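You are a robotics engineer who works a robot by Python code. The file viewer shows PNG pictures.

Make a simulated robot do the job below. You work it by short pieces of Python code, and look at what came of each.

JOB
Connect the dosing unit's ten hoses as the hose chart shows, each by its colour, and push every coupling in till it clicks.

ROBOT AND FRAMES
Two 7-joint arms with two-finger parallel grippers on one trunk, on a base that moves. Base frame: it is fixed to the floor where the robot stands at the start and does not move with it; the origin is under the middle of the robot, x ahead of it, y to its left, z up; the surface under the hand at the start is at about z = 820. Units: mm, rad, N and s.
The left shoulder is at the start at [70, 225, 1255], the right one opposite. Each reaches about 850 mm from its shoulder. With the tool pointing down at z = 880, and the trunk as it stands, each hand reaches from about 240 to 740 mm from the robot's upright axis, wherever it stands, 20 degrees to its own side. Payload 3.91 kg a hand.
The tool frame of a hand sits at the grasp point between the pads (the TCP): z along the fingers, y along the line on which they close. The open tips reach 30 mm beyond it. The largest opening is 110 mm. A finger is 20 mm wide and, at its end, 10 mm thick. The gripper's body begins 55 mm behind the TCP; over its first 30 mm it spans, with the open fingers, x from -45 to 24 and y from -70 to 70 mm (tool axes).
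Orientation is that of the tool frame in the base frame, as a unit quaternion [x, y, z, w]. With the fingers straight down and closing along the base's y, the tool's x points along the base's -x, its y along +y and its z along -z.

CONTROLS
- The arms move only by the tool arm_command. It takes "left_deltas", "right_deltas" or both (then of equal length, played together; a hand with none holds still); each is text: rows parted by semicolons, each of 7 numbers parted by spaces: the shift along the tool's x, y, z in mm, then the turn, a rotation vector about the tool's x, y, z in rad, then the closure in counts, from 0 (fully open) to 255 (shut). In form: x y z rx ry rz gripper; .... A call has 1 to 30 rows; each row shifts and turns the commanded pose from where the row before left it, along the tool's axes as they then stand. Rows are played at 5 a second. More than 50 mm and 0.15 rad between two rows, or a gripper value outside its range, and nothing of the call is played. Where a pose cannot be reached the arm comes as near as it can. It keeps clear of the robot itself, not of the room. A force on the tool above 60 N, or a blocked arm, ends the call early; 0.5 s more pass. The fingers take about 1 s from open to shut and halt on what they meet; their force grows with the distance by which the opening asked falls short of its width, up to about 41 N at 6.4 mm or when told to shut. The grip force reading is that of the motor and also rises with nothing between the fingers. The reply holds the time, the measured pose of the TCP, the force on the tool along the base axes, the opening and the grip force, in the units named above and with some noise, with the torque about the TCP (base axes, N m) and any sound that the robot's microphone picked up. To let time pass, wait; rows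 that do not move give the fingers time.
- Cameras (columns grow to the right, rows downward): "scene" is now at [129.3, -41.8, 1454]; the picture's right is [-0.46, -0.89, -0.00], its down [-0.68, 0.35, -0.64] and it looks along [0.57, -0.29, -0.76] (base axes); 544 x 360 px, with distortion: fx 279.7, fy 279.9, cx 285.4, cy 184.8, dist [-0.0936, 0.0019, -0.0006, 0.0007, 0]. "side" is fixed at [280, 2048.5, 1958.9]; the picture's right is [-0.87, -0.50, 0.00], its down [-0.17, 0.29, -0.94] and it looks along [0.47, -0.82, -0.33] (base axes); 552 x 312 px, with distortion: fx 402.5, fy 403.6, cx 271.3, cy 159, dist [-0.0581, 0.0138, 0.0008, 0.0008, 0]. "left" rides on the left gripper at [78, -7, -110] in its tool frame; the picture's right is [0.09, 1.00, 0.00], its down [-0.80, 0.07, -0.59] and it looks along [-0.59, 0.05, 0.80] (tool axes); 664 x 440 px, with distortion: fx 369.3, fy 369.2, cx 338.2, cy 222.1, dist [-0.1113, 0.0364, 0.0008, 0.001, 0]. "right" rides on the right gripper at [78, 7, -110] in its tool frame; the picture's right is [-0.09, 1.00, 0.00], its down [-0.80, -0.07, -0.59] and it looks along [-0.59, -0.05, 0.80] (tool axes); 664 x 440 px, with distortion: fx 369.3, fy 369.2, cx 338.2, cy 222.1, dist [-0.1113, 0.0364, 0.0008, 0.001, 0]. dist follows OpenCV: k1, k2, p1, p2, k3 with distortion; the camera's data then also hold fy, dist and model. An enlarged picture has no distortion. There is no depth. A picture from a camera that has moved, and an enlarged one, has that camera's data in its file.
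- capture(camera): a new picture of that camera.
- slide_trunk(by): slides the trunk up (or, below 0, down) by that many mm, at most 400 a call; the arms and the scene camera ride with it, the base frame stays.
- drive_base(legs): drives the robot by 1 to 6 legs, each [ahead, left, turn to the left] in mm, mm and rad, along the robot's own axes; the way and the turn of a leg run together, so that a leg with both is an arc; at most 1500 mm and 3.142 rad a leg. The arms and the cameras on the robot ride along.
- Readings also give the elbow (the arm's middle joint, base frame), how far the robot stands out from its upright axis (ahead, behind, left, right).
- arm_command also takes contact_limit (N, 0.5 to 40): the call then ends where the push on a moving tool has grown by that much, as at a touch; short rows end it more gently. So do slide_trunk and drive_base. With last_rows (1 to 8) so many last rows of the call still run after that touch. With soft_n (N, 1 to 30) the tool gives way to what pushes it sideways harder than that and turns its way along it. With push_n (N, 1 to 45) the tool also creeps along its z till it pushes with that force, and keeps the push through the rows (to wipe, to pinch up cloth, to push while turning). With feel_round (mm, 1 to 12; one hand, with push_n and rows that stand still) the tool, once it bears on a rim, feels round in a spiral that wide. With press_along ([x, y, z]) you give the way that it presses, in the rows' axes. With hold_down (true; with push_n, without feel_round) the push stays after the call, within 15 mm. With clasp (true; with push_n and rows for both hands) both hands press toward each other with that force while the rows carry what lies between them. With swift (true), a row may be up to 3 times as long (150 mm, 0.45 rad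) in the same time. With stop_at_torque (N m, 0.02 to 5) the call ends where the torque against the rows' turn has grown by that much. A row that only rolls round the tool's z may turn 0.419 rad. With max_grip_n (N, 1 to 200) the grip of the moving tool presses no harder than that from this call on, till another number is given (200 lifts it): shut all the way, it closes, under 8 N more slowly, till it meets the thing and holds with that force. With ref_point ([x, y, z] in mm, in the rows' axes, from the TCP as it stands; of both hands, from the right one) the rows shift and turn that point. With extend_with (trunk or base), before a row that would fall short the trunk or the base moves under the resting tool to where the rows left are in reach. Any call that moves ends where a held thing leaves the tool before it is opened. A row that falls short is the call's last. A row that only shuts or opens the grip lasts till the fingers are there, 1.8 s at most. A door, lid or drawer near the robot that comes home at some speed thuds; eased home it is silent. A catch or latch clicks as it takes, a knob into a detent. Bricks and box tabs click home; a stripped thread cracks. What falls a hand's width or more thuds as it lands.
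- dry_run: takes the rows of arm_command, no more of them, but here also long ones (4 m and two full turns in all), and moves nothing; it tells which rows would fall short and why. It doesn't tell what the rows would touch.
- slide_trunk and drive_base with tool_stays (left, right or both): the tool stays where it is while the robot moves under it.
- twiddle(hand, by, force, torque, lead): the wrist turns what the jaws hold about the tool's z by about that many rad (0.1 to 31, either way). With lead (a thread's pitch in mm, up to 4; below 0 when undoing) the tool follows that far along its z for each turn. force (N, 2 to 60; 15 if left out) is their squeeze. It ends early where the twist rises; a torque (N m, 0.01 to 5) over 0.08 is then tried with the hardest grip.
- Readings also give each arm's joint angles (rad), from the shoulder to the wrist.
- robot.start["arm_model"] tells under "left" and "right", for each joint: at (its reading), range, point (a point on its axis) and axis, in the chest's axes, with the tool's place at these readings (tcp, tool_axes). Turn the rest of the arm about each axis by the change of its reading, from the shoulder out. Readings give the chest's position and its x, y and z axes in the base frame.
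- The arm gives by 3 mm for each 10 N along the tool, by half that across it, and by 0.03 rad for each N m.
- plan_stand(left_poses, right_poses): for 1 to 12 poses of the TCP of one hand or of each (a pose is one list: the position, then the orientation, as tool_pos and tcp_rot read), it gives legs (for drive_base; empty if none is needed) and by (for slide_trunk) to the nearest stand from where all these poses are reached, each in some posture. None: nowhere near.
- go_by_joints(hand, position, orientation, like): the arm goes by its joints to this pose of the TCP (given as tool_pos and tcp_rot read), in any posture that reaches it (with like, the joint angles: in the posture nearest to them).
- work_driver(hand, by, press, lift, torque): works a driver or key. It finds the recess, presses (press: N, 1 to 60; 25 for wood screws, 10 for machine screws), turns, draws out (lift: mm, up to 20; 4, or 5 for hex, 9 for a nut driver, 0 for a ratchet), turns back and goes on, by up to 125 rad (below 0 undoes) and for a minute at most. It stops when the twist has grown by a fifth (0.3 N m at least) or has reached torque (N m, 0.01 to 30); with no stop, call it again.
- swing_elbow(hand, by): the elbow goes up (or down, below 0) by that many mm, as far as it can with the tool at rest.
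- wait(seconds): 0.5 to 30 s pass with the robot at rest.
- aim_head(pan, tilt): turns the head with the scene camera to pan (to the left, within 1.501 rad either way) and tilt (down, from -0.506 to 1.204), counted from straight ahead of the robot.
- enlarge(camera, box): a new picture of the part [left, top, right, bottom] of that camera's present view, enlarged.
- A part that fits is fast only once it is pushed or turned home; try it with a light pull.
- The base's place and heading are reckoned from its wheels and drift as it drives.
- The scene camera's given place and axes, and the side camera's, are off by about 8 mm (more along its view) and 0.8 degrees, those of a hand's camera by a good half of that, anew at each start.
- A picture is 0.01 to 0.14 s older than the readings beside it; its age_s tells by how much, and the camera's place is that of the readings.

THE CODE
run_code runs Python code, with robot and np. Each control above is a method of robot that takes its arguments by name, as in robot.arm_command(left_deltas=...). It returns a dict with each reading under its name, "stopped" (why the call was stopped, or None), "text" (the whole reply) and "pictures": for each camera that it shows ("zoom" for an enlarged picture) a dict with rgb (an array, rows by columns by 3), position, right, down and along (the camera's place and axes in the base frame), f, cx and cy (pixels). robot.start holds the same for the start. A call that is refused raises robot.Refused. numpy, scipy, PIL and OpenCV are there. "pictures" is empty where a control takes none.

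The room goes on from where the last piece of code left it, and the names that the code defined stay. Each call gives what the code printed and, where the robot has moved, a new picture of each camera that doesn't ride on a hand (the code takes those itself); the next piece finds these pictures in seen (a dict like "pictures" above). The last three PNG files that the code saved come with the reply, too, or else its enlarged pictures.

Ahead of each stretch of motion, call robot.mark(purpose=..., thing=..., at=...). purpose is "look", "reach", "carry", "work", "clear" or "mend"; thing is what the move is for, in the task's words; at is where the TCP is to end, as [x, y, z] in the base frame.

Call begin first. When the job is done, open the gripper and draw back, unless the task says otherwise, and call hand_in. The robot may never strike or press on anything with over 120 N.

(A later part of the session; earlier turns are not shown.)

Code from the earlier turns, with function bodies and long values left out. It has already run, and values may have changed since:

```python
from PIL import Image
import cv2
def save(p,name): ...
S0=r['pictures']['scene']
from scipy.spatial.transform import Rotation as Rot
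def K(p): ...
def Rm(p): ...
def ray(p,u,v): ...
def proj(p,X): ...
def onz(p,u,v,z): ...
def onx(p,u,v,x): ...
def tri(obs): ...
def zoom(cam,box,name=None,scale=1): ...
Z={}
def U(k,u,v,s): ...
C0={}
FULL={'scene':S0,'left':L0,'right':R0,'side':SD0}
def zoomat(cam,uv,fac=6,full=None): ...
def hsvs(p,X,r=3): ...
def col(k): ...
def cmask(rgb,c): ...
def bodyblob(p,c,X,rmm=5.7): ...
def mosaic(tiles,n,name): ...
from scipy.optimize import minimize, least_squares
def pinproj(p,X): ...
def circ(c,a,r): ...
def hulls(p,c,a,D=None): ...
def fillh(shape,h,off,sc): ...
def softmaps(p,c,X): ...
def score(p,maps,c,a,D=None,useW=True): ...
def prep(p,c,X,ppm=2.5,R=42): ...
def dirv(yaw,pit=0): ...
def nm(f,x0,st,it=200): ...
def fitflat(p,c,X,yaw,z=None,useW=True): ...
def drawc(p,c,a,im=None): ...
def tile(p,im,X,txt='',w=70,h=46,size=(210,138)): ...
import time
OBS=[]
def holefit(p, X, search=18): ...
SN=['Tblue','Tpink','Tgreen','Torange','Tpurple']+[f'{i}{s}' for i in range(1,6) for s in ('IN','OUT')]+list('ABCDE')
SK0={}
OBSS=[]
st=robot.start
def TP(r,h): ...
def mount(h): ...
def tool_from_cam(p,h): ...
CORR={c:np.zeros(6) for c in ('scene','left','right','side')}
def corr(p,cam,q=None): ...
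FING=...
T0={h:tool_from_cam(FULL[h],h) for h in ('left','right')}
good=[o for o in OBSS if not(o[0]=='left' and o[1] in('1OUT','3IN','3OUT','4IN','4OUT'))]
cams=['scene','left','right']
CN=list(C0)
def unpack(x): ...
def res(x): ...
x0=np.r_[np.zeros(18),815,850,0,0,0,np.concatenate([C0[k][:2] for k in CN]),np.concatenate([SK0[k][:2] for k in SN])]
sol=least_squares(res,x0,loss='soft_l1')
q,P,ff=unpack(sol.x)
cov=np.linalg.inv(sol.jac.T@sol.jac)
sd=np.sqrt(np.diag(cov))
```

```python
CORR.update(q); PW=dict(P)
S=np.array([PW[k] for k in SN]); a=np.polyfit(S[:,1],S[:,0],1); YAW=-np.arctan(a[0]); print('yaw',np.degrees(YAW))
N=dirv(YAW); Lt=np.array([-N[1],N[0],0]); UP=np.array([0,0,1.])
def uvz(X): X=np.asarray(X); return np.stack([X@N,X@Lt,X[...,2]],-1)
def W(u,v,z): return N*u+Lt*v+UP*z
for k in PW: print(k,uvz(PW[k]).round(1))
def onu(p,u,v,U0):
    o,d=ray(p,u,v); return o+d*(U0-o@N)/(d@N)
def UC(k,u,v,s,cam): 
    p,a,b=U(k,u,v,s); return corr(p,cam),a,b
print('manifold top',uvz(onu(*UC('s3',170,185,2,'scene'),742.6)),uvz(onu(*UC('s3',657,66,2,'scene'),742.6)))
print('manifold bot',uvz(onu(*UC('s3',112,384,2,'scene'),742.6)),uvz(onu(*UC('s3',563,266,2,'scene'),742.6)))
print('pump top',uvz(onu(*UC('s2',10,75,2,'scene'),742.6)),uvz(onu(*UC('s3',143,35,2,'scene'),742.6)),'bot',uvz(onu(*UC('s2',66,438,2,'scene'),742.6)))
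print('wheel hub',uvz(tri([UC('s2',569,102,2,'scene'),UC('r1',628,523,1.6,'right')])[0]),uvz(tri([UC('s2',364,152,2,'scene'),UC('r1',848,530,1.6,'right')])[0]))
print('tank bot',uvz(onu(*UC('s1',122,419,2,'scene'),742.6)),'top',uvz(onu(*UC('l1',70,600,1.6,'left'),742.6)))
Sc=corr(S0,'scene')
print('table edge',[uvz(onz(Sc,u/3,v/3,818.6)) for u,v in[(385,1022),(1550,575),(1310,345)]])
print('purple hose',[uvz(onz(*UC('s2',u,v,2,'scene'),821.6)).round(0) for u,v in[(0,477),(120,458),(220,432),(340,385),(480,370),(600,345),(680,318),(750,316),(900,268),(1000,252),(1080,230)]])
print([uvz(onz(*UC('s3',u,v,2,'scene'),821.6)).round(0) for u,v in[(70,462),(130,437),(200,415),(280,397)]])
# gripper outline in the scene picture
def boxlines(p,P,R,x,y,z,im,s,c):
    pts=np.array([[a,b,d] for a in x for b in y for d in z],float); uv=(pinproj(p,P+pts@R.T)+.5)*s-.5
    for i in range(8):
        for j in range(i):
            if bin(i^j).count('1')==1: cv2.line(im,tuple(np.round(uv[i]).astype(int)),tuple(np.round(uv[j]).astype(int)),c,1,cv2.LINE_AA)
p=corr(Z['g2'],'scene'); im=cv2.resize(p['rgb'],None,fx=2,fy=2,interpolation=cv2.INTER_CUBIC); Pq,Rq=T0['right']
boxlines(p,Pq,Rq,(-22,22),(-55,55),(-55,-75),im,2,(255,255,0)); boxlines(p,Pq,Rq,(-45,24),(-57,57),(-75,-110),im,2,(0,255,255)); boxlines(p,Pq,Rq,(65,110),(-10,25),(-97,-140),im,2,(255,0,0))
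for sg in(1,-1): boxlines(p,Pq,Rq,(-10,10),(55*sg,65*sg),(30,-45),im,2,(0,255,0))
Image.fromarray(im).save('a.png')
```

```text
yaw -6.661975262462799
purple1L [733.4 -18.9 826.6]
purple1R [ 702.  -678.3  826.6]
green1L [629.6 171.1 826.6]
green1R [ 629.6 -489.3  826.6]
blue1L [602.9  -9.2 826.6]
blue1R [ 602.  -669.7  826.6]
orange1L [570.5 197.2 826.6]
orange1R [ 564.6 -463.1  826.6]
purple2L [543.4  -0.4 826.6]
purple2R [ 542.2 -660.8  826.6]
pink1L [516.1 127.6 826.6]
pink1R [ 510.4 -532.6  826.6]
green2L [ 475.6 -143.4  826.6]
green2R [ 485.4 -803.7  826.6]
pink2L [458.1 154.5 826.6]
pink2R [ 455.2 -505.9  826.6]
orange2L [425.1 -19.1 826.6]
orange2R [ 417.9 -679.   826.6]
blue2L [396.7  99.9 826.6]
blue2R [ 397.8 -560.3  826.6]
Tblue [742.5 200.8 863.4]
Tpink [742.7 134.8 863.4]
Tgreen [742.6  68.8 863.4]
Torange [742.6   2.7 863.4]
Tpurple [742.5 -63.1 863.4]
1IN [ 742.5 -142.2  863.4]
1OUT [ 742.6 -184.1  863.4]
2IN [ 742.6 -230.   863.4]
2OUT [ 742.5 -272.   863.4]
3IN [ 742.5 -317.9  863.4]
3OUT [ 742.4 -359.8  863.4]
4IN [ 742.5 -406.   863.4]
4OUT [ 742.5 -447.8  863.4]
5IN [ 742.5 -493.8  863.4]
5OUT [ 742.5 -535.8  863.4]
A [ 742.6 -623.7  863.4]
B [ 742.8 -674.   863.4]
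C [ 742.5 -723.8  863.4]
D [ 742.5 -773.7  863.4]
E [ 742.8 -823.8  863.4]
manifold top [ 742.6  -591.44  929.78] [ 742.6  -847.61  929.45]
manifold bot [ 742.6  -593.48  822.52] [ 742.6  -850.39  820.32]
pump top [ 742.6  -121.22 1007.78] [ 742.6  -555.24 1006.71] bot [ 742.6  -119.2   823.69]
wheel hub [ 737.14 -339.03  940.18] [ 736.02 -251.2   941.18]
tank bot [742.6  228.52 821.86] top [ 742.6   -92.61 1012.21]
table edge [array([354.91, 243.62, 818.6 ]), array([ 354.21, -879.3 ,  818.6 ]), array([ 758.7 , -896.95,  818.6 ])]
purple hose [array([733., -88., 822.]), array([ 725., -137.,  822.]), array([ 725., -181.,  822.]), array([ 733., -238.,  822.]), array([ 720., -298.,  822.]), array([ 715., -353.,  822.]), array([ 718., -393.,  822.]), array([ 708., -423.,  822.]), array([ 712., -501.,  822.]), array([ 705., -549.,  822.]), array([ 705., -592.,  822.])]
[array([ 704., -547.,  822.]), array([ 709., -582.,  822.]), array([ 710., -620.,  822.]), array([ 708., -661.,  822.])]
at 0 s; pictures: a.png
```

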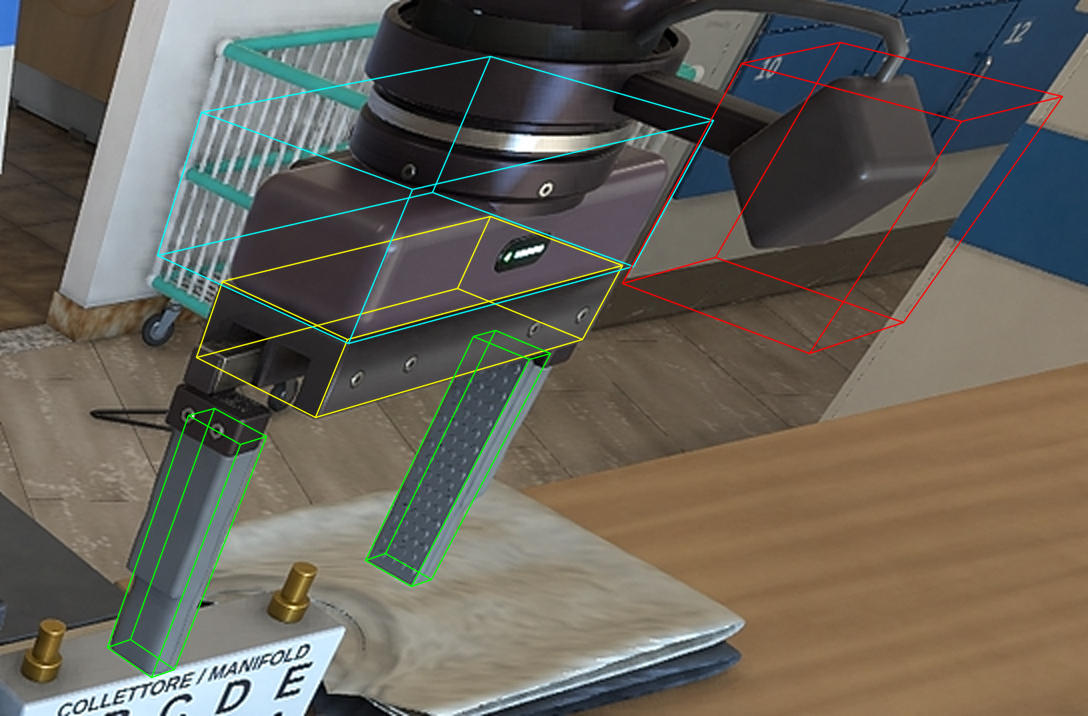

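```python
AM=robot.start['arm_model']
AMn={h:dict(at=np.array(AM[h]['at']),lo=np.array(AM[h]['range'])[:,0],hi=np.array(AM[h]['range'])[:,1],pt=np.array(AM[h]['point']),ax=np.array(AM[h]['axis'])/np.linalg.norm(AM[h]['axis'],axis=1)[:,None],tcp=np.array(AM[h]['tcp']),R=Rot.from_matrix(np.array(AM[h]['tool_axes']).T).as_matrix()) for h in AM}
def rod(a,t):
    Kk=np.array([[0,-a[2],a[1]],[a[2],0,-a[0]],[-a[1],a[0],0]]); return np.eye(3)+np.sin(t)*Kk+(1-np.cos(t))*Kk@Kk
def fk(h,q,jac=False):
    m=AMn[h]; R=np.eye(3); t=np.zeros(3); pts=[];axs=[]
    for i in range(7):
        pts.append(R@m['pt'][i]+t); axs.append(R@m['ax'][i])
        Ri=rod(m['ax'][i],q[i]-m['at'][i]); t=t+R@(m['pt'][i]-Ri@m['pt'][i]); R=R@Ri
    P=R@m['tcp']+t; Rt=R@m['R']; pts=np.array(pts);axs=np.array(axs)
    if jac: return P,Rt,np.vstack([np.cross(axs,P-pts).T/200,axs.T]),pts
    return P,Rt,pts
def ik(h,P,R,q0,it=80,k=0.15):
    m=AMn[h]; q=np.clip(np.array(q0,float),m['lo'],m['hi']); mid=(m['lo']+m['hi'])/2; hw=(m['hi']-m['lo'])/2
    for i in range(it):
        p,r,J,_=fk(h,q,True); e=np.r_[(P-p)/200,Rot.from_matrix(R@r.T).as_rotvec()]
        Ji=J.T@np.linalg.inv(J@J.T+1e-3*np.eye(6)); x=(q-mid)/hw
        dq=Ji@e+((np.eye(7)-Ji@J)@(-k*x**5/hw*3) if i<it-8 else 0)
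        n=np.abs(dq).max(); q=np.clip(q+dq*min(1,0.3/n),m['lo'],m['hi'])
    p,r,pts=fk(h,q); err=np.linalg.norm(np.r_[(P-p),200*Rot.from_matrix(R@r.T).as_rotvec()])
    return q,err,np.minimum(q-m['lo'],m['hi']-q),pts
ZT=819.3
def toolR(yaw,th):
    f=dirv(yaw); z=f*np.sin(th)-UP*np.cos(th); x=-f*np.cos(th)-UP*np.sin(th); return np.array([x,np.cross(z,x),z]).T
def gpose(c,yaw,th,back=5.4,drop=6.8):
    R=toolR(yaw,th); corner=c-dirv(yaw)*back-UP*drop; return corner-R@np.array([10,0,30.]),R
PLAN=[('purple1','Tpurple','5IN'),('green1','Tgreen','4IN'),('blue1','2OUT','C'),('orange1','Torange','3IN'),('purple2','5OUT','D'),('pink1','1OUT','A'),('green2','4OUT','E'),('pink2','Tpink','1IN'),('orange2','3OUT','B'),('blue2','Tblue','2IN')]
def evalstand(ub,vb,zc,th,verbose=False):
    Cc=W(ub,vb,zc); Rc=np.array([N,Lt,UP]).T; worst=[]
    for h,sg,e,i in(('left',1,'L',1),('right',-1,'R',2)):
        q=np.array([0.3,0.5,0,1.4,0,0,0])
        for pl in PLAN[1:]:
            for nm_,(Pp,Rr) in ((pl[0]+e,gpose(PW[pl[0]+e],YAW+sg*np.pi/2,th)),(pl[i],gpose(PW[pl[i]]-N*14,YAW,th))):
                q,err,mg,pts=ik(h,Rc.T@(Pp-Cc),Rc.T@Rr,q,40)
                worst.append((round(float(mg.min()-err/100),2),h,nm_,int(mg.argmin())))
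                if verbose: print(h,nm_,q,round(err,1),mg.min().round(2),pts[3].round(0))
    return sorted(worst)[:4]
t0=time.time(); print(evalstand(40,-320,1200,np.radians(35),True),time.time()-t0)
```

```text
left green1L [ 0.95 -0.04  0.48  0.73  1.42 -0.57 -0.18] 0.0 0.04 [ 321.  226. -160.]
left Tgreen [ 0.64 -0.07  0.5   1.3   0.31 -1.29 -0.8 ] 0.0 0.33 [ 261.  214. -228.]
left blue1L [ 0.86 -0.05 -0.6   0.67  1.47 -1.38 -0.12] 149.3 0.0 [ 303.  200. -182.]
left 2OUT [ 0.59 -0.07 -0.49  1.28  0.25 -1.29  0.24] 0.0 0.33 [ 249.  197. -237.]
left orange1L [ 0.42  0.62 -0.36  1.35  0.67 -1.71  1.  ] 0.0 0.3 [ 184.  397. -219.]
left Torange [ 0.51  0.12  0.23  1.37 -0.48 -1.27  0.24] 0.0 0.52 [ 228.  268. -250.]
left purple2L [ 0.45  0.55 -0.67  1.64  0.32 -2.01  1.68] 2.3 0.0 [ 194.  372. -230.]
left 5OUT [ 1.52 -0.4  -0.8   0.03 -0.21 -0.7   1.2 ] 290.0 0.0 [337.  97.   1.]
left pink1L [ 2.2   1.72 -0.87  0.73 -1.46  0.24 -2.74] 781.0 0.01 [ 35. 527.  -8.]
left 1OUT [ 2.04  0.05 -2.57  1.42 -0.35  0.03 -3.  ] 138.8 0.0 [341. 231. 121.]
left green2L [ 1.87 -0.07 -2.45  1.62 -1.3   0.28 -1.64] 0.0 0.12 [355. 193.  75.]
left 4OUT [ 1.64 -0.4  -2.57  0.57 -0.71  0.31 -3.  ] 100.0 0.0 [338. 101.   3.]
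left pink2L [ 1.85  0.95 -2.4   1.75 -1.39 -0.38 -2.32] 0.0 0.07 [248. 464.  36.]
left Tpink [ 2.4   0.69 -2.57  1.44 -0.13  0.56 -3.  ] 423.2 0.0 [239. 411. 164.]
left orange2L [ 1.94  0.31 -2.54  1.96 -1.28 -0.01 -1.66] 0.0 0.03 [341. 309.  89.]
left 3OUT [ 1.85 -0.34 -2.57  1.02 -0.58  0.16 -3.  ] 51.3 0.0 [339. 118.  62.]
left blue2L [ 1.95  0.83 -2.56  2.04 -1.39 -0.34 -1.98] 0.0 0.0 [267. 443.  62.]
left Tblue [ 2.86  0.85 -2.57  1.67 -0.29  0.79 -3.  ] 589.6 0.0 [138. 447. 192.]
right green1R [ 1.09 -0.4  -0.34  0.16  1.47 -1.16  0.48] 42.6 0.0 [ 318.  -99. -109.]
right 4IN [ 0.54 -0.06 -0.37  1.34  0.3  -1.29  0.08] 0.0 0.34 [ 236. -197. -246.]
right blue1R [ 0.61  0.49 -0.72  1.36  0.54 -1.91  1.4 ] 0.0 0.1 [ 234. -353. -212.]
right C [ 0.58  0.23  0.39  1.21 -0.67 -1.2   0.25] 0.0 0.63 [ 242. -299. -230.]
right orange1R [ 0.67  0.18 -0.92  1.36  0.27 -2.01  1.93] 29.8 0.0 [ 262. -261. -224.]
right 3IN [ 0.81  0.04 -0.7   1.15 -0.51 -1.24  1.18] 0.0 0.44 [ 294. -221. -195.]
right purple2R [ 0.36  0.52 -0.49  1.66  0.1  -1.97  1.77] 0.0 0.03 [ 176. -364. -240.]
right D [ 0.64  0.4   0.34  1.05 -0.84 -1.08  0.4 ] 0.0 0.62 [ 246. -345. -206.]
right pink1R [ 0.46  0.4  -0.79  1.7   0.16 -2.01  1.98] 40.1 0.0 [ 205. -325. -245.]
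right A [ 0.54  0.28  0.07  1.33 -0.79 -1.17  0.69] 0.0 0.68 [ 231. -306. -236.]
right green2R [ 0.01  0.63 -0.03  1.78  0.08 -1.8   1.52] 0.0 0.21 [  90. -398. -242.]
right E [ 0.72  0.46  0.4   0.89 -0.81 -1.05  0.25] 0.0 0.66 [ 256. -362. -186.]
right pink2R [ 0.38  0.41 -0.85  1.86  0.13 -2.01  2.11] 65.4 0.0 [ 183. -328. -255.]
right 1IN [ 1.11 -0.4  -0.84  0.37 -0.17 -1.05  1.09] 77.1 0.0 [ 315.  -91. -106.]
right orange2R [-0.04  0.77 -0.42  2.09  0.31 -2.01  1.74] 1.9 0.0 [  76. -425. -220.]
right B [ 0.54  0.22  0.26  1.29 -0.69 -1.21  0.41] 0.0 0.62 [ 234. -293. -238.]
right blue2R [ 0.17  0.61 -0.76  2.11  0.16 -2.01  2.1 ] 58.7 0.0 [ 124. -383. -246.]
right 2IN [ 0.98 -0.15 -0.88  0.86 -0.52 -1.16  1.36] 0.0 0.25 [ 319. -162. -151.]
[(-7.8, 'left', 'pink1L', 4), (-5.9, 'left', 'Tblue', 2), (-4.23, 'left', 'Tpink', 2), (-2.9, 'left', '5OUT', 1)] 0.6158590316772461
at 0 s; pictures: none, as the robot has not moved
```

```python
def bestik(h,P,R,seeds=None):
    sg=1 if h=='left' else -1
    seeds=seeds or [np.array([0.4,0.6,-0.4,1.5,0.3,-1.7,1.3]),np.array([0.6,0.2,0,1.3,0,-1.2,0.3]),np.array([0.5,1.3,0,1.5,-0.8,-0.8,1.5]),np.array([0.7,0.2,0.5,1.2,1.,-1.2,0.])]
    best=(-9,None,None)
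    for s in seeds:
        q,err,mg,pts=ik(h,P,R,s,30); mg=mg.copy(); mg[3]=min(mg[3],q[3]-0.35)
        sc=mg.min() if err<1 else -err/100
        if sc>best[0]: best=(sc,q,pts)
    return best
t0=time.time()
for th in (30,40):
  for zc in (1150,1280,1400):
    print('tilt',th,'chest',zc,' pick: rows fwd 350,450,550; cols lat 100..550 | plug rows fwd 600,680; lat -200..500')
    for f in (350,450,550):
        s=' '.join('%5.2f'%bestik('left',*(lambda a:(a[0]-[0,0,zc],a[1]))(gpose(np.array([f,l,827.]),np.pi/2,np.radians(th))))[0] for l in (100,200,300,400,500,600))
        s2=''
        if f<500: s2=' '.join('%5.2f'%bestik('left',*(lambda a:(a[0]-[0,0,zc],a[1]))(gpose(np.array([{350:600,450:680}[f],l,863.]),0,np.radians(th))))[0] for l in (-200,-100,0,150,300,450,550))
        print(s,'|',s2)
print(time.time()-t0)
```

```text
tilt 30 chest 1150  pick: rows fwd 350,450,550; cols lat 100..550 | plug rows fwd 600,680; lat -200..500
-1.42 -1.14 -0.65 -0.15  0.10  0.23 | -0.21  0.21  0.38  0.38  0.37  0.38  0.44
-0.95 -0.80 -0.50 -0.12  0.10  0.25 | -1.47  0.16  0.37  0.41  0.46  0.58  0.58
-0.40 -0.35 -0.16  0.05  0.18  0.38 | 
tilt 30 chest 1280  pick: rows fwd 350,450,550; cols lat 100..550 | plug rows fwd 600,680; lat -200..500
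-0.27 -0.04  0.12  0.27  0.43  0.60 | -0.49  0.31  0.59  0.60  0.58  0.62  0.68
 0.00  0.05  0.14  0.27  0.42  0.60 | -1.36  0.10  0.45  0.68  0.66  0.59  0.24
 0.20  0.18  0.25  0.36  0.54  0.54 | 
tilt 30 chest 1400  pick: rows fwd 350,450,550; cols lat 100..550 | plug rows fwd 600,680; lat -200..500
 0.23  0.30  0.42  0.62  0.75  0.92 | -1.16  0.17  0.53  0.84  0.88  0.63  0.28
 0.36  0.39  0.49  0.65  0.74  0.59 | -1.86 -0.62  0.02  0.47  0.47  0.06 -0.37
-0.18  0.36  0.49  0.46  0.27 -0.13 | 
tilt 40 chest 1150  pick: rows fwd 350,450,550; cols lat 100..550 | plug rows fwd 600,680; lat -200..500
-1.73 -1.45 -0.88 -0.25  0.11  0.30 |  0.07  0.35  0.53  0.56  0.39  0.51  0.55
-1.15 -1.00 -0.64 -0.18  0.11  0.29 | -0.68  0.28  0.53  0.54  0.54  0.63  0.65
-0.52 -0.47 -0.25  0.03  0.19  0.38 | 
tilt 40 chest 1280  pick: rows fwd 350,450,550; cols lat 100..550 | plug rows fwd 600,680; lat -200..500
-0.56 -0.33  0.02  0.20  0.40  0.63 |  0.03  0.40  0.71  0.86  0.87  0.82  0.77
-0.20 -0.07  0.08  0.22  0.39  0.63 | -2.15  0.23  0.56  0.87  0.87  0.69  0.41
 0.16  0.13  0.20  0.33  0.54  0.57 | 
tilt 40 chest 1400  pick: rows fwd 350,450,550; cols lat 100..550 | plug rows fwd 600,680; lat -200..500
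 0.13  0.19  0.31  0.49  0.69  0.89 | -0.67  0.25  0.58  0.89  0.97  0.72  0.34
 0.29  0.30  0.40  0.57  0.71  0.61 | -1.84 -0.58  0.24  0.59  0.59  0.24 -0.25
-0.23  0.09  0.34  0.37  0.22 -0.13 | 
9.012088775634766
at 0 s; pictures: none, as the robot has not moved
```

```python
def evalplan(ub,vb,zc,th,pl):
    Cc=W(ub,vb,zc); Rc=np.array([N,Lt,UP]).T; o=[]
    for h,sg,e,i in(('left',1,'L',1),('right',-1,'R',2)):
        for (Pp,Rr) in (gpose(PW[pl[0]+e],YAW+sg*np.pi/2,th),gpose(PW[pl[i]]-N*14,YAW,th)):
            o.append(bestik(h,Rc.T@(Pp-Cc),Rc.T@Rr)[0])
    return np.array(o)
for ub,zc in((80,1340),(120,1350),(120,1390)):
    print(ub,zc)
    for pl,vb in zip(PLAN,(-270,-270,-270,-270,-450,-330,-450,-170,-400,-170)):
        print('  ',pl,vb,evalplan(ub,vb,zc,np.radians(35),pl))
Z['sd3']=zoom('side',[400,150,552,312],'a.png',2)
```

```text
80 1340
   ('purple1', 'Tpurple', '5IN') -270 [-0.22  0.93  0.11  0.93]
   ('green1', 'Tgreen', '4IN') -270 [0.57 0.85 0.38 0.83]
   ('blue1', '2OUT', 'C') -270 [0.31 0.53 0.52 0.63]
   ('orange1', 'Torange', '3IN') -270 [0.58 0.91 0.21 0.66]
   ('purple2', '5OUT', 'D') -450 [0.51 0.25 0.19 0.86]
   ('pink1', '1OUT', 'A') -330 [0.5  0.84 0.15 0.89]
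   ('green2', '4OUT', 'E') -450 [0.24 0.54 0.32 0.79]
   ('pink2', 'Tpink', '1IN') -170 [0.26 0.89 0.29 0.47]
   ('orange2', '3OUT', 'B') -400 [0.35 0.64 0.2  0.91]
   ('blue2', 'Tblue', '2IN') -170 [0.17 0.81 0.39 0.69]
120 1350
   ('purple1', 'Tpurple', '5IN') -270 [0.06 1.   0.45 1.  ]
   ('green1', 'Tgreen', '4IN') -270 [0.6 0.9 0.3 0.9]
   ('blue1', '2OUT', 'C') -270 [0.28 0.61 0.48 0.77]
   ('orange1', 'Torange', '3IN') -270 [0.57 0.95 0.19 0.74]
   ('purple2', '5OUT', 'D') -450 [0.51 0.34 0.18 0.91]
   ('pink1', '1OUT', 'A') -330 [0.52 0.91 0.15 0.93]
   ('green2', '4OUT', 'E') -450 [0.25 0.62 0.34 0.87]
   ('pink2', 'Tpink', '1IN') -170 [0.28 0.92 0.31 0.55]
   ('orange2', '3OUT', 'B') -400 [0.39 0.71 0.22 0.95]
   ('blue2', 'Tblue', '2IN') -170 [0.19 0.87 0.44 0.77]
120 1390
   ('purple1', 'Tpurple', '5IN') -270 [-0.15  0.95  0.19  0.97]
   ('green1', 'Tgreen', '4IN') -270 [0.65 0.89 0.47 0.86]
   ('blue1', '2OUT', 'C') -270 [0.43 0.56 0.64 0.64]
   ('orange1', 'Torange', '3IN') -270 [0.68 0.95 0.3  0.69]
   ('purple2', '5OUT', 'D') -450 [0.64 0.28 0.29 0.9 ]
   ('pink1', '1OUT', 'A') -330 [0.64 0.87 0.25 0.93]
   ('green2', '4OUT', 'E') -450 [0.35 0.57 0.44 0.83]
   ('pink2', 'Tpink', '1IN') -170 [0.38 0.93 0.41 0.49]
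   ('orange2', '3OUT', 'B') -400 [0.48 0.66 0.31 0.94]
   ('blue2', 'Tblue', '2IN') -170 [0.29 0.84 0.54 0.72]
at 0 s; pictures: a.png
```

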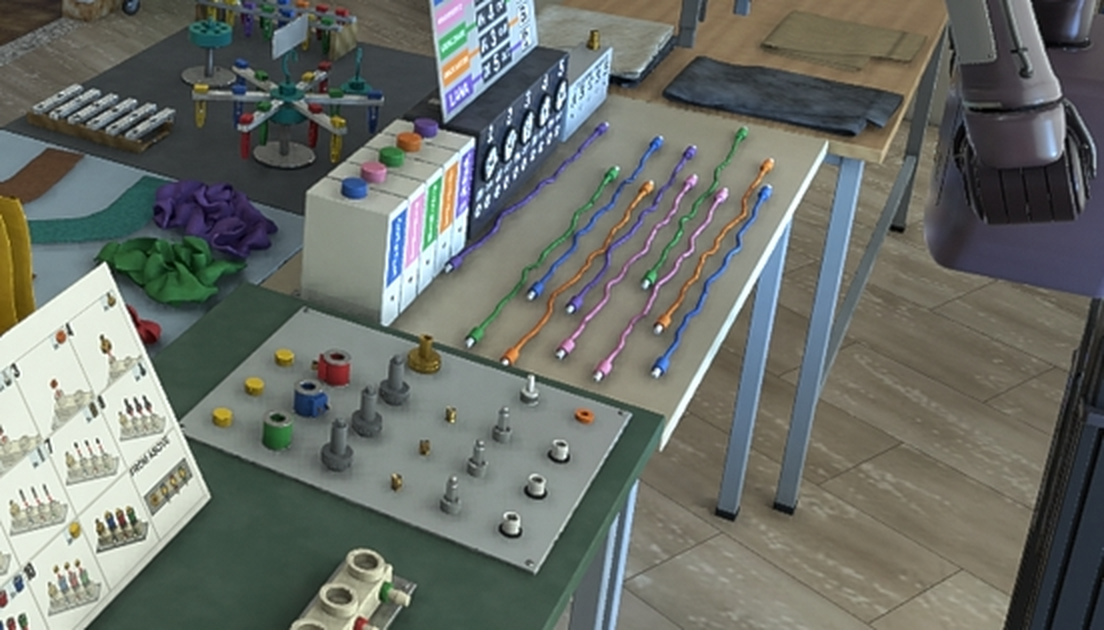

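```python
LAST={'r':robot.start}
def show(r,keys=None):
    LAST['r']=r
    print('t',r.get('time_s'),'stopped:',r['stopped'])
    for h in('left','right'):
        if h+'_tool_pos' in r: print(' ',h,uvz(np.array(r[h+'_tool_pos'])),'F',r[h+'_contact_force'],'w',r[h+'_width'],'g',r[h+'_grip_force'],'q',r[h+'_joint angles'])
    known=('time_s','left_','right_','trunk travel','robot x','stands out','chest','head pan')
    ex=[l for l in r['text'].split('\n') if not l.startswith(known)]
    if ex: print(' ',ex)
def drive_to(u,v,head=None):
    x,y,a=LAST['r']['robot x, y, heading']; head=YAW if head is None else head
    d=W(u,v,0)[:2]-[x,y]; da=head-a; m=a+da/2
    k=1 if abs(da)<1e-4 else (da/2)/np.sin(da/2)
    return robot.drive_base(legs=[[float(k*(d[0]*np.cos(m)+d[1]*np.sin(m))),float(k*(-d[0]*np.sin(m)+d[1]*np.cos(m))),float(da)]])
robot.mark(purpose='reach',thing='purple hose',at=[float(x) for x in gpose(PW['purple1R'],YAW-np.pi/2,np.radians(35))[0]])
r=robot.slide_trunk(by=105); show(r)
r=drive_to(115,-280); show(r)
r=robot.aim_head(pan=-0.04,tilt=0.98); show(r); print(r['text'])
```

```text
t 1.8 stopped: None
  left [ 444.39  -11.12 1401.9 ] F [0.4, 0.2, 0.9] w 109.9 g 0.0 q [2.833, -0.15, -2.323, 1.417, -0.649, 1.363, -2.958]
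  right [ 453.89 -418.27 1329.3 ] F [-0.3, 0.0, 0.0] w 110.1 g 0.1 q [-0.051, 2.393, 0.066, 1.662, -1.466, 0.815, 1.758]
t 4.8 stopped: None
  left [ 556.91 -337.47 1401.6 ] F [0.8, -0.3, 0.6] w 109.9 g 0.2 q [2.834, -0.15, -2.321, 1.417, -0.649, 1.363, -2.957]
  right [ 519.86 -741.7  1328.3 ] F [-0.1, -0.5, 0.2] w 110.1 g 0.0 q [-0.049, 2.393, 0.066, 1.662, -1.468, 0.817, 1.756]
t 6.1 stopped: None
  left [ 556.45 -336.11 1401.3 ] F [0.4, 0.2, 0.2] w 109.9 g 0.0 q [2.833, -0.152, -2.321, 1.415, -0.649, 1.363, -2.957]
  right [ 519.8 -741.2 1329.8] F [0.3, 0.5, -1.2] w 110.1 g 0.1 q [-0.049, 2.393, 0.065, 1.66, -1.466, 0.817, 1.756]
time_s: 6.1
left_tool_pos: [513.7, -398.4, 1401.3]
left_tcp_rot: [0.055, 0.999, 0.0, 0.0]
left_contact_force: [0.4, 0.2, 0.2]
left_moment: [-0.01, 0.0, 0.01]
left_width: 109.9
left_grip_force: 0.0
left_joint angles: [2.833, -0.152, -2.321, 1.415, -0.649, 1.363, -2.957]
left_elbow: [273.4, -142.3, 1637.5]
right_tool_pos: [430.3, -796.5, 1329.8]
right_tcp_rot: [0.054, 0.999, 0.001, 0.0]
right_contact_force: [0.3, 0.5, -1.2]
right_moment: [0.0, -0.05, -0.02]
right_width: 110.1
right_grip_force: 0.1
right_joint angles: [-0.049, 2.393, 0.065, 1.66, -1.466, 0.817, 1.756]
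right_elbow: [138.9, -726.7, 1579.3]
trunk travel left (down, up): [-855.0, 85.0]
robot x, y, heading: [85.6, -287.9, -0.108]
stands out: [485.0, 265.0, 285.0, 538.0]
chest position: [87.6, -291.2, 1360.1]
chest axes: [[0.9941, -0.1084, -0.0032], [0.1084, 0.9941, 0.0024], [0.003, -0.0028, 1.0]]
head pan, tilt: [-0.042, 0.977]
at 6 s; pictures: scene, side
```

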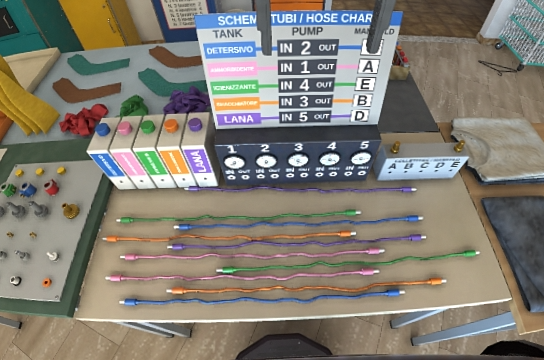

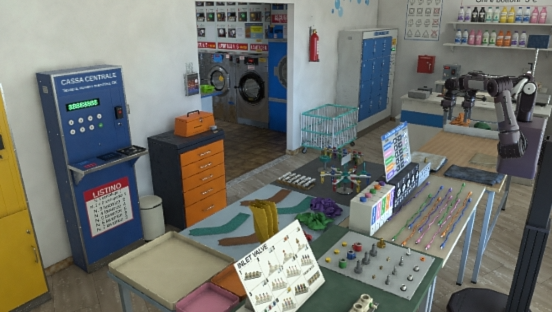

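```python
DV={k:uvz(PW[k]) for k in PW}
for k in SN: DV[k][0]=742.6
FR=dict(o=np.zeros(3),yaw=YAW)
def FRm(fr=None):
    fr=fr or FR; n=dirv(fr['yaw']); return np.array([n,[-n[1],n[0],0],[0,0,1.]]).T
def W(u,v=None,z=None,fr=None):
    fr=fr or FR; x=np.array(u,float) if v is None else np.array([u,v,z],float); return x@FRm(fr).T+fr['o']
def uvz(X): return (np.asarray(X,float)-FR['o'])@FRm()
def cap(cam):
    p=robot.capture(camera=cam)['pictures'][cam]; FULL[cam]=p; return corr(p,cam)
def zx(cam,X,fac=6):
    return corr(zoomat(cam,proj(corr(FULL[cam],cam),X),fac),cam)
def inview(cam,X,m=12):
    p=corr(FULL[cam],cam); c=(X-p['position'])@Rm(p).T
    if c[2]<20 or abs(c[0]/c[2])>1.2 or abs(c[1]/c[2])>0.8: return False
    uv=proj(p,X); H,Wd=p['rgb'].shape[:2]; return m<uv[0]<Wd-m and m<uv[1]<H-m
def sockobs(cam,names,search=12,fac=6):
    out=[]
    for n in names:
        X=W(DV[n])
        if not inview(cam,X): continue
        p=zx(cam,X,fac); cen,m,a,con=holefit(p,X,search)
        d=X-p['position']; d/=np.linalg.norm(d); ca=abs(d@FRm()[:,0])/ (d@p['along'])
        out.append((cam,n,p,cen,a/ca,con))
    return out
def solvefr(obs,wz=None):
    piv=np.array([742.6,-300,0]); c0=W(piv)
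    def mk(x):
        fr=dict(yaw=FR['yaw']+x[2]/500,o=np.zeros(3)); fr['o']=c0+FRm()@[x[0],x[1],x[3]]-FRm(fr)@piv; return fr
    def f(x):
        fr=mk(x); r=[]
        for o in obs:
            X=W(DV[o[1]],fr=fr); p=o[2]; r+=list((pinproj(p,X)-o[3])/(p['f']/np.dot(X-p['position'],p['along'])))
        return np.r_[r,x[3]*(wz if wz is not None else 100)]
    s=least_squares(f,np.zeros(4),loss='soft_l1',f_scale=0.5); return mk(s.x),s.x,s.fun[:-1].reshape(-1,2)
for c in('scene','left','right'): cap(c)
ob=sockobs('scene',SN); print([(o[1],round(o[4]),round(o[5])) for o in ob])
fr,x,e=solvefr(ob,0.01); print(x,np.abs(e).max(0),e.std(0))
fr,x,e=solvefr(ob); print(x,np.abs(e).max(0),e.std(0))
OB1=ob
for c in('left','right'):
    print(c,uvz(tool_from_cam(FULL[c],c)[0]))
Image.fromarray(np.vstack([FULL['left']['rgb'],FULL['right']['rgb']])).save('a.png')
```

```text
[('Tblue', 67, 202), ('Tpink', 67, 192), ('Tgreen', 68, 191), ('Torange', 69, 198), ('Tpurple', 68, 205), ('1IN', 68, 212), ('1OUT', 69, 215), ('2IN', 66, 214), ('2OUT', 67, 213), ('3IN', 67, 213), ('3OUT', 66, 212), ('4IN', 67, 212), ('4OUT', 65, 220), ('5IN', 65, 212), ('5OUT', 64, 221), ('A', 61, 181), ('B', 62, 170), ('C', 63, 171), ('D', 64, 172), ('E', 61, 171)]
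[ 0.86  3.04  0.65 -0.19] [0.39 0.16] [0.18 0.1 ]
[ 0.74  3.04  0.65 -0.  ] [0.49 0.18] [0.2 0.1]
left [ 554.88 -335.62 1402.49]
right [ 520.84 -739.24 1327.82]
at 6 s; pictures: a.png
```

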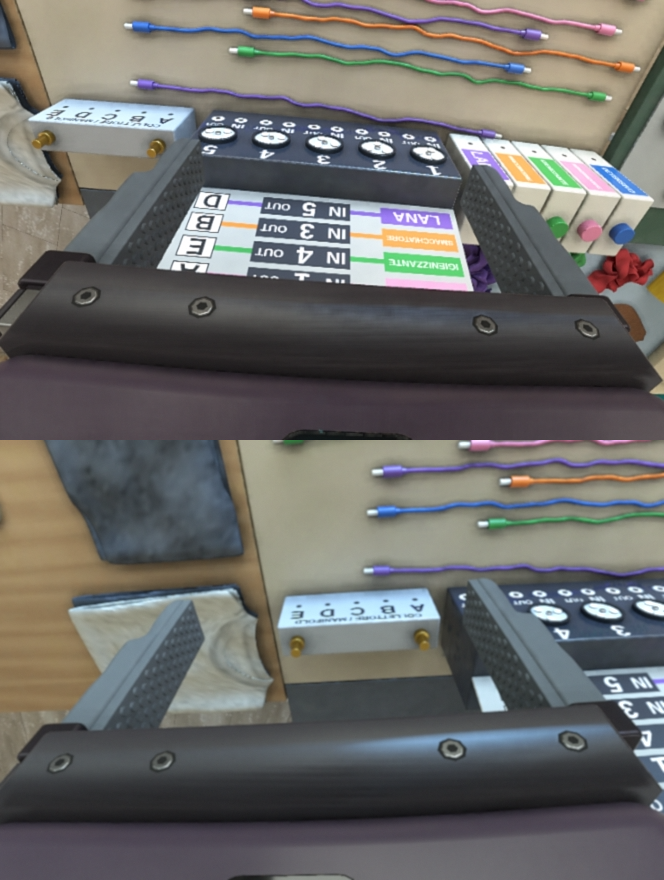

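```python
FR.update(fr)
obl=[o for o in sockobs('left',SN,8) if 50<o[4]<85]; obr=[o for o in sockobs('right',SN,8) if 50<o[4]<85]
for ob in(obl,obr):
    print([(o[1],round(o[4])) for o in ob])
    for wz in(0.01,100):
        f_,x,e=solvefr(ob,wz); print(x,np.abs(e).max(0),e.std(0))
def chest():
    r=LAST['r']; return np.array(r['chest position']),Rot.from_matrix(np.array(r['chest axes']).T).as_matrix()
for h in('left','right'):
    Cc,Rc=chest(); p,R,pts=fk(h,np.array(LAST['r'][h+'_joint angles'])); print(h,uvz(Cc+Rc@p),uvz(TP(LAST['r'],h)[0]),uvz(tool_from_cam(FULL[h],h)[0]))
for k in('purple1R','purple1L','green1R','green1L'):
    for cam in('scene','left','right'):
        X=W(DV[k])
        if inview(cam,X):
            p=zx(cam,X); c,yaw,s=fitflat(p,col(k),X,FR['yaw']+(np.pi/2 if k[-1]=='L' else -np.pi/2)); print(k,cam,uvz(c),np.degrees(yaw-FR['yaw']).round(1))
```

```text
[('Tblue', 67), ('Tpink', 66), ('Tgreen', 65), ('Torange', 66), ('Tpurple', 66), ('A', 61), ('B', 60), ('C', 60), ('D', 60), ('E', 61)]
[ 1.1   0.2  -0.08  2.01] [0.43 0.09] [0.23 0.05]
[ 1.75  0.09 -0.19  0.  ] [1.92 0.3 ] [1.22 0.07]
[('A', 58), ('B', 60), ('C', 60), ('D', 58), ('E', 60)]
[-0.77 -0.37  0.24 -1.48] [0.13 0.03] [0.08 0.03]
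[-1.5  -0.38  0.22 -0.  ] [0.38 0.06] [0.2  0.03]
left [ 552.11 -335.34 1404.43] [ 555.66 -338.91 1401.3 ] [ 554.09 -338.42 1402.49]
right [ 515.4  -740.34 1332.88] [ 518.48 -743.95 1329.8 ] [ 519.53 -741.99 1327.82]
purple1R scene [ 702.02 -678.09  826.62] -92.7
purple1R left [ 704.14 -679.06  826.62] -92.8
purple1R right [ 700.95 -678.71  826.62] -92.8
purple1L scene [733.08 -19.2  826.62] 88.3
purple1L left [735.54 -18.14 826.62] 87.5
green1R scene [ 629.76 -489.08  826.62] -90.0
green1R left [ 631.44 -489.57  826.62] -89.9
green1R right [ 628.75 -489.81  826.62] -90.0
green1L scene [629.68 170.64 826.62] 90.2
green1L left [631.28 172.38 826.62] 90.1
at 6 s; pictures: 207_zoom.png, 208_zoom.png, 209_zoom.png
```

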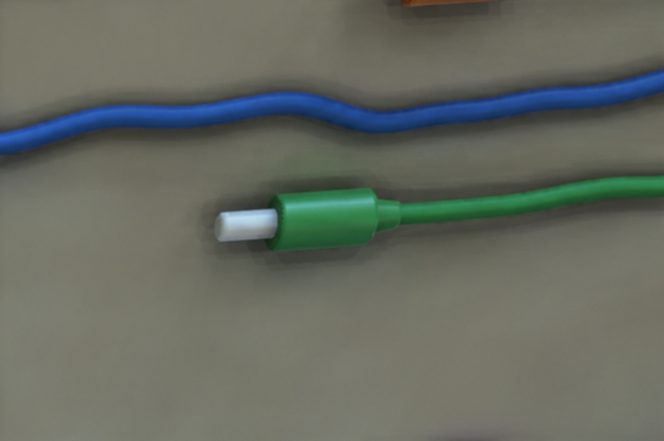

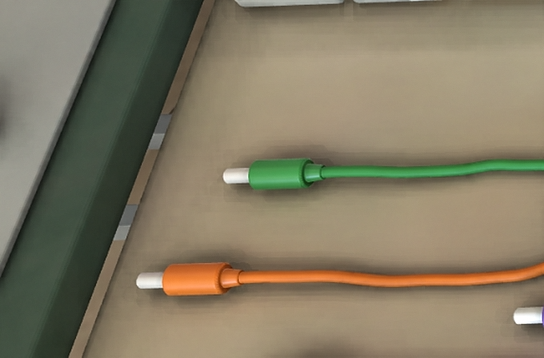

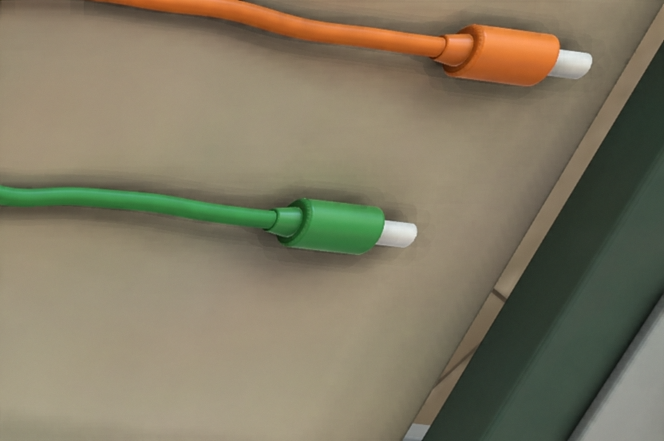

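```python
from scipy.spatial.transform import Slerp
TILT=np.radians(35)
def cnt(w): return float(np.clip(255*(1-w/110.),0,255))
CMD={}
def anchor(h):
    p=cap(h)['raw']; a,Ra=tool_from_cam(p,h); b,Rb=TP(LAST['r'],h)
    CMD[h]=[(a+b)/2,Rot.from_matrix([Ra,Rb]).mean().as_matrix(),CMD[h][2] if h in CMD else 110.]
def sample(h,wps,start=None):
    # wps: (P,R,width,v[mm/row]) ; fine samples, 10 a row
    P0,R0,w0=start or CMD[h]; Ps=[P0];Qs=[Rot.from_matrix(R0).as_quat()];Ws=[w0]
    for wp in wps:
        P1,R1,w1,v=wp[:4]; om=wp[4] if len(wp)>4 else 0.125
        w1=w0 if w1 is None else w1
        ang=Rot.from_matrix(R0.T@R1).magnitude(); n=max(1,int(np.ceil(10*max(np.linalg.norm(P1-P0)/v,ang/om,abs(w1-w0)/25))))
        t=np.arange(1,n+1)/n; sl=Slerp([0,1],Rot.from_matrix([R0,R1]))(t).as_quat()
        Ps+=list(P0+np.outer(t,P1-P0));Qs+=list(sl);Ws+=list(w0+t*(w1-w0)); P0,R0,w0=P1,R1,w1
    Qs=np.array(Qs)
    for i in range(1,len(Qs)):
        if Qs[i]@Qs[i-1]<0: Qs[i]*=-1
    return np.c_[np.array(Ps),Qs,Ws]
def plan(paths,smooth=2.0):
    Sx={h:sample(h,w) for h,w in paths.items()}; n=max(len(s) for s in Sx.values())-1
    k=int(smooth*10); rows=int(np.ceil((n+k)/10)); n2=rows*10-k; out={}
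    for h,s in Sx.items():
        t=np.linspace(0,len(s)-1,n2+1); s=np.array([np.interp(t,np.arange(len(s)),c) for c in s.T]).T
        if k:
            s=np.vstack([np.repeat(s[:1],k,0),s,np.repeat(s[-1:],k,0)]); ker=np.ones(k+1)/(k+1)
            s=np.array([np.convolve(c,ker,'valid') for c in s.T]).T
        out[h]=[(x[:3],Rot.from_quat(x[3:7]).as_matrix(),x[7]) for x in s[10::10]]
    return out
def torows(h,seq,start=None):
    P,R,_=start or CMD[h]; o=[]
    for P1,R1,w in seq:
        d=R.T@(P1-P); rv=Rot.from_matrix(R.T@R1).as_rotvec(); o.append('%.2f %.2f %.2f %.5f %.5f %.5f %d'%(*d,*rv,round(cnt(w)))); P,R=P1,R1
    return '; '.join(o)
def dry(pl):
    n=len(next(iter(pl.values())))
    if n>30: pl={h:s[1::2]+[s[-1]] for h,s in pl.items()}
    return n,robot.dry_run(**{h+'_deltas':torows(h,s) for h,s in pl.items()})['text']
def play(pl,quiet=False,**kw):
    n=len(next(iter(pl.values()))); assert n<=30,n
    r=robot.arm_command(**{h+'_deltas':torows(h,s) for h,s in pl.items()},**kw); LAST['r']=r
    for h,s in pl.items(): CMD[h]=list(s[-1])
    if not quiet or r['stopped']: show(r)
    if r['stopped'] or kw.get('push_n') or kw.get('soft_n'):
        for h in pl: anchor(h)
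    elif not quiet:
        for h in pl: P,R=TP(r,h); print('  err',h,(P-CMD[h][0])@FRm(),Rot.from_matrix(R@CMD[h][1].T).as_rotvec()*57.3)
    return r
def G(c,yawdeg,th=None,back=5.4,drop=6.8): return gpose(W(c),FR['yaw']+np.radians(yawdeg),TILT if th is None else th,back,drop)
def mark(p,thing,at): robot.mark(purpose=p,thing=thing,at=[round(float(x),1) for x in at])
for h in('left','right'): anchor(h)
Pg,Rg=G([676,-678.3+1.3,826.6],-92.7,back=6.5)
Ppre=Pg-Rg[:,2]*50
pl=plan({'right':[(Pg-Rg[:,2]*130-FRm()[:,0]*35,Rg,76,42),(Ppre,Rg,76,30)]})
print(dry(pl))
Cc,Rc=chest(); print(bestik('right',Rc.T@(Pg-Cc),Rc.T@Rg)[:2])
```

```text
(19, 'right hand would fall short: row 8, 9, 10, 11, 12, 13, 14, 15, 16 (row 8: joint 5, 7 at its end (1 is at the shoulder); short by 15.0 mm and 0.07 rad; another posture of the arm reaches the last pose; with extend_with the robot looks for a place from which the rows are in reach)')
(np.float64(0.5481178317413193), array([ 0.54,  0.39, -0.57,  0.91, -0.14, -1.46,  2.05]))
at 6 s; pictures: scene, side
```

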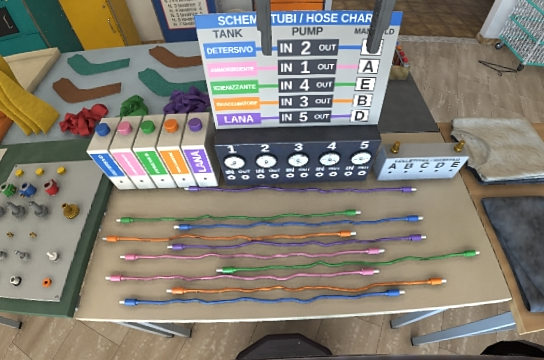

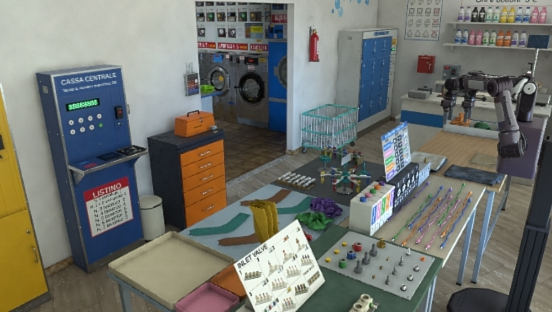

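```python
def jpath(h,P,R,seeds=None):
    Cc,Rc=chest(); sc,q1,_=bestik(h,Rc.T@(P-Cc),Rc.T@R,seeds); q0=np.array(LAST['r'][h+'_joint angles']); print('goal',q1,sc)
    for t in np.linspace(0,1,9):
        p,r,pts=fk(h,q0+t*(q1-q0)); print(uvz(Cc+Rc@p).round(0),'z',(Rc@r[:,2])@FRm(),'wrist',uvz(Cc+Rc@pts[5]).round(0),'elbow',uvz(Cc+Rc@pts[3]).round(0))
    return q1
Pvia=Pg-Rg[:,2]*130-FRm()[:,0]*35
q1=jpath('right',Pvia,Rg)
```

```text
goal [ 0.41  0.39 -0.44  1.42 -0.26 -1.87  2.13] 0.13265803153519484
[ 515. -740. 1333.] z [ 0.  0. -1.] wrist [ 515. -741. 1523.] elbow [ 220. -706. 1580.]
[ 552. -806. 1280.] z [ 0.21 -0.06 -0.98] wrist [ 513. -794. 1465.] elbow [ 208. -755. 1523.]
[ 593. -851. 1222.] z [ 0.39 -0.14 -0.91] wrist [ 518. -824. 1395.] elbow [ 203. -788. 1455.]
[ 630. -875. 1162.] z [ 0.52 -0.25 -0.82] wrist [ 531. -827. 1318.] elbow [ 207. -802. 1381.]
[ 658. -874. 1103.] z [ 0.56 -0.37 -0.74] wrist [ 552. -803. 1244.] elbow [ 219. -797. 1307.]
[ 675. -846. 1046.] z [ 0.51 -0.5  -0.7 ] wrist [ 579. -752. 1180.] elbow [ 238. -773. 1238.]
[ 679. -788.  996.] z [ 0.38 -0.58 -0.72] wrist [ 607. -677. 1133.] elbow [ 263. -732. 1180.]
[ 670. -699.  963.] z [ 0.19 -0.61 -0.77] wrist [ 633. -584. 1110.] elbow [ 290. -675. 1136.]
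[ 645. -587.  957.] z [-0.03 -0.57 -0.82] wrist [ 650. -478. 1112.] elbow [ 316. -608. 1109.]
at 6 s; pictures: none, as the robot has not moved
```

```python
def gbj(h,P,R,like):
    r=robot.go_by_joints(hand=h,position=[float(x) for x in P],orientation=[float(x) for x in Rot.from_matrix(R).as_quat()],like=[float(x) for x in like]); show(r)
    CMD[h]=[P.copy(),R.copy(),CMD[h][2]]; Pm,Rm_=TP(r,h); print('  err',(Pm-P)@FRm(),Rot.from_matrix(Rm_@R.T).as_rotvec()*57.3); return r
Pvia=Pg-Rg[:,2]*115-FRm()[:,0]*40
mark('reach','purple hose, right coupling',Pg)
r=gbj('right',Pvia,Rg,q1)
p=cap('right'); save(p,'a.png')
print(uvz(tool_from_cam(p['raw'],'right')[0]),uvz(Pvia))
pl=plan({'right':[(Pg-Rg[:,2]*40,Rg,76,25)]}); print(dry(pl))
```

```text
t 11.2 stopped: None
  left [ 559.16 -337.   1401.4 ] F [0.0, 0.2, -0.7] w 109.9 g 0.0 q [2.838, -0.15, -2.318, 1.417, -0.651, 1.365, -2.955]
  right [ 643.25 -595.26  943.1 ] F [-0.1, -0.2, 0.3] w 110.1 g 0.1 q [0.374, 0.415, -0.452, 1.447, -0.204, -1.847, 2.093]
  err [ 3.41  0.36 -1.21] [0.16 0.01 0.18]
[ 645.46 -594.94  942.78] [ 639.84 -595.61  944.31]
(6, 'every row is in reach')
at 11 s; pictures: scene, side, a.png
```

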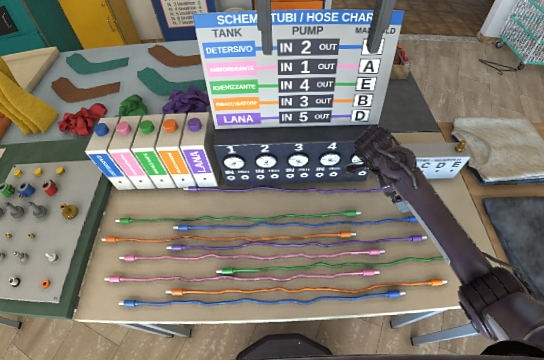

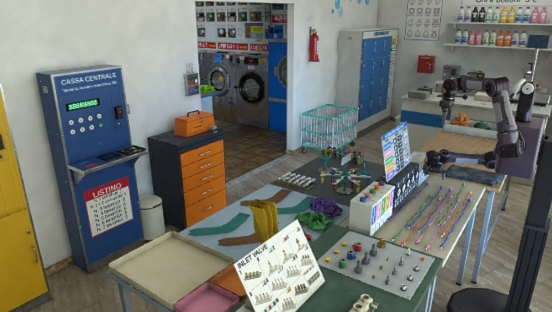

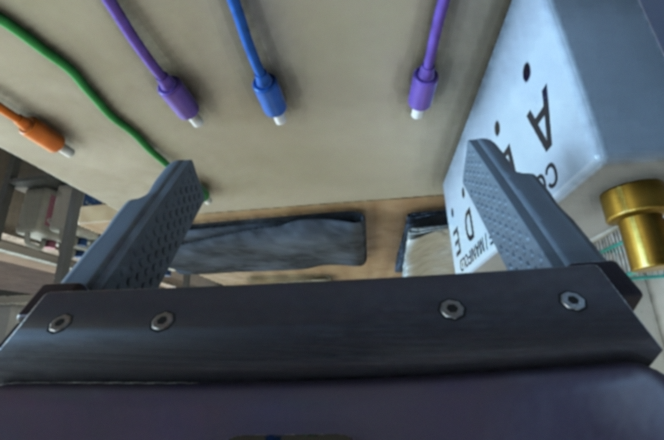

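```python
CY={k:(90. if k[-1]=='L' else -90.) for k in C0}; CY['purple1R']=-92.7
def coupobs(cam,names,fac=4,tiles=None):
    out=[]
    for k in names:
        X=W(DV[k])
        if not inview(cam,X,20): continue
        d=np.linalg.norm(X-FULL[cam]['position']); f_=min(6,max(2.5,d/55.)) if cam!='scene' else 6
        p=zx(cam,X,f_); b=bodyblob(p,col(k),X)
        X1=onz(p,*b[0],X[2]) if b is not None and np.linalg.norm(onz(p,*b[0],X[2])-X)<15 else X
        c,yaw,s=fitflat(p,col(k),X1,FR['yaw']+np.radians(CY[k]))
        out.append((cam,k,p,pinproj(p,c),uvz(c),np.degrees(yaw-FR['yaw']),s))
        if tiles is not None: tiles.append(tile(p,drawc(p,c,dirv(yaw)),c,cam+' '+k,size=(315,207)))
    return out
def locate(h,obs,sp=3.,sr=0.25):
    # true tool pose in the unit's frame, from landmarks seen by the hand camera
    P0,R0=tool_from_cam(FULL[h],h)
    def f(x):
        dR=Rot.from_rotvec(np.radians(x[3:])).as_matrix(); r=[]
        for o in obs:
            X=W(DV[o[1]]); Xl=dR.T@(X-P0-x[:3])+P0; p=o[2]
            r+=list((pinproj(p,Xl)-o[3])/(p['f']/np.dot(X-p['position'],p['along']))/(0.25 if o[1] in SN else 0.5))
        return np.r_[r,x[:3]/sp,x[3:]/sr]
    s=least_squares(f,np.zeros(6),loss='soft_l1'); x=s.x
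    return P0+x[:3],Rot.from_rotvec(np.radians(x[3:])).as_matrix()@R0,x,s.fun[:-6]
tiles=[]; oc=coupobs('right',['purple1R','blue1R','purple2R','orange2R'],tiles=tiles); os_=sockobs('right',['A'],8,4)
for o in oc: print(o[1],o[4],DV[o[1]],round(o[5],1),round(o[6]))
print([(o[1],o[4]) for o in os_])
Pt,Rt,x,e=locate('right',oc+os_); print(uvz(Pt),uvz(CMD['right'][0]),x,e)
mosaic(tiles,4,'a.png')
print(LAST['r']['chest position'],LAST['r']['chest axes'],LAST['r']['robot x, y, heading'])
cap('scene'); ob=sockobs('scene',SN[:11]); print(solvefr(ob,0.01)[1])
```

```text
purple1R [ 700.62 -684.12  826.62] [ 702.02 -678.27  826.62] -93.2 3371
blue1R [ 598.63 -675.06  826.62] [ 602.02 -669.65  826.62] -90.4 3409
purple2R [ 537.48 -666.2   826.62] [ 542.19 -660.83  826.62] -90.3 3757
orange2R [ 409.87 -684.95  826.62] [ 417.92 -679.03  826.62] -90.3 4210
[('A', np.float64(59.878301283864076))]
[ 647.42 -593.45  939.72] [ 639.84 -595.61  944.31] [ 2.12  1.26 -3.06  0.05 -0.1   0.09] [-0.19 -0.23 -0.19  0.16 -0.17 -0.01  0.29 -0.16  0.17  0.05]
[92.4, -289.7, 1357.9] [[0.9941, -0.1086, -0.0065], [0.1086, 0.9941, 0.0008], [0.0063, -0.0015, 1.0]] [86.0, -288.1, -0.108]
[-0.38  1.31  0.51  0.85]
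at 11 s; pictures: a.png
```

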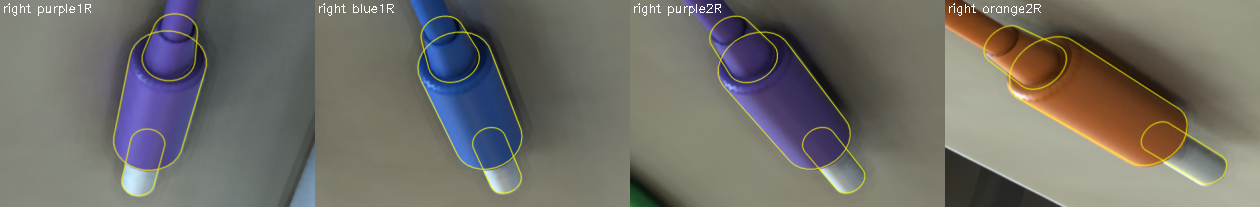

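```python
CMD['right'][0]=Pt; CMD['right'][1]=Rt
pl=plan({'right':[(Pg-Rg[:,2]*30,Rg,76,25)]}); r=play(pl)
p=cap('right'); save(p,'b.png')
tiles=[]; oc=coupobs('right',['purple1R'],tiles=tiles); os_=sockobs('right',['A','B','C','D'],8,4)
for o in oc: print(o[1],o[4],DV[o[1]],round(o[5],1),round(o[6]))
print([(o[1],o[4]) for o in os_])
mosaic(tiles,4,'a.png')
```

```text
t 13.4 stopped: None
  left [ 555.66 -337.2  1401.3 ] F [0.0, 0.6, -0.1] w 109.9 g 0.1 q [2.836, -0.154, -2.32, 1.415, -0.651, 1.367, -2.957]
  right [ 670.8  -647.34  878.8 ] F [-1.2, 0.8, 0.1] w 76.2 g 0.1 q [0.478, 0.422, -0.513, 1.105, -0.178, -1.587, 2.077]
  ["right joints allow a turn about the tool's z of: [2.793, -6.283]"]
  err right [-6.74 -3.03  4.12] [ 0.07 -0.21 -0.26]
purple1R [ 701.77 -680.3   826.62] [ 702.02 -678.27  826.62] -92.9 2956
[('A', np.float64(58.57051682959219)), ('B', np.float64(262.33252225994204)), ('C', np.float64(311.0591339629004)), ('D', np.float64(594.6115875104904))]
at 13 s; pictures: scene, side, b.png, a.png
```

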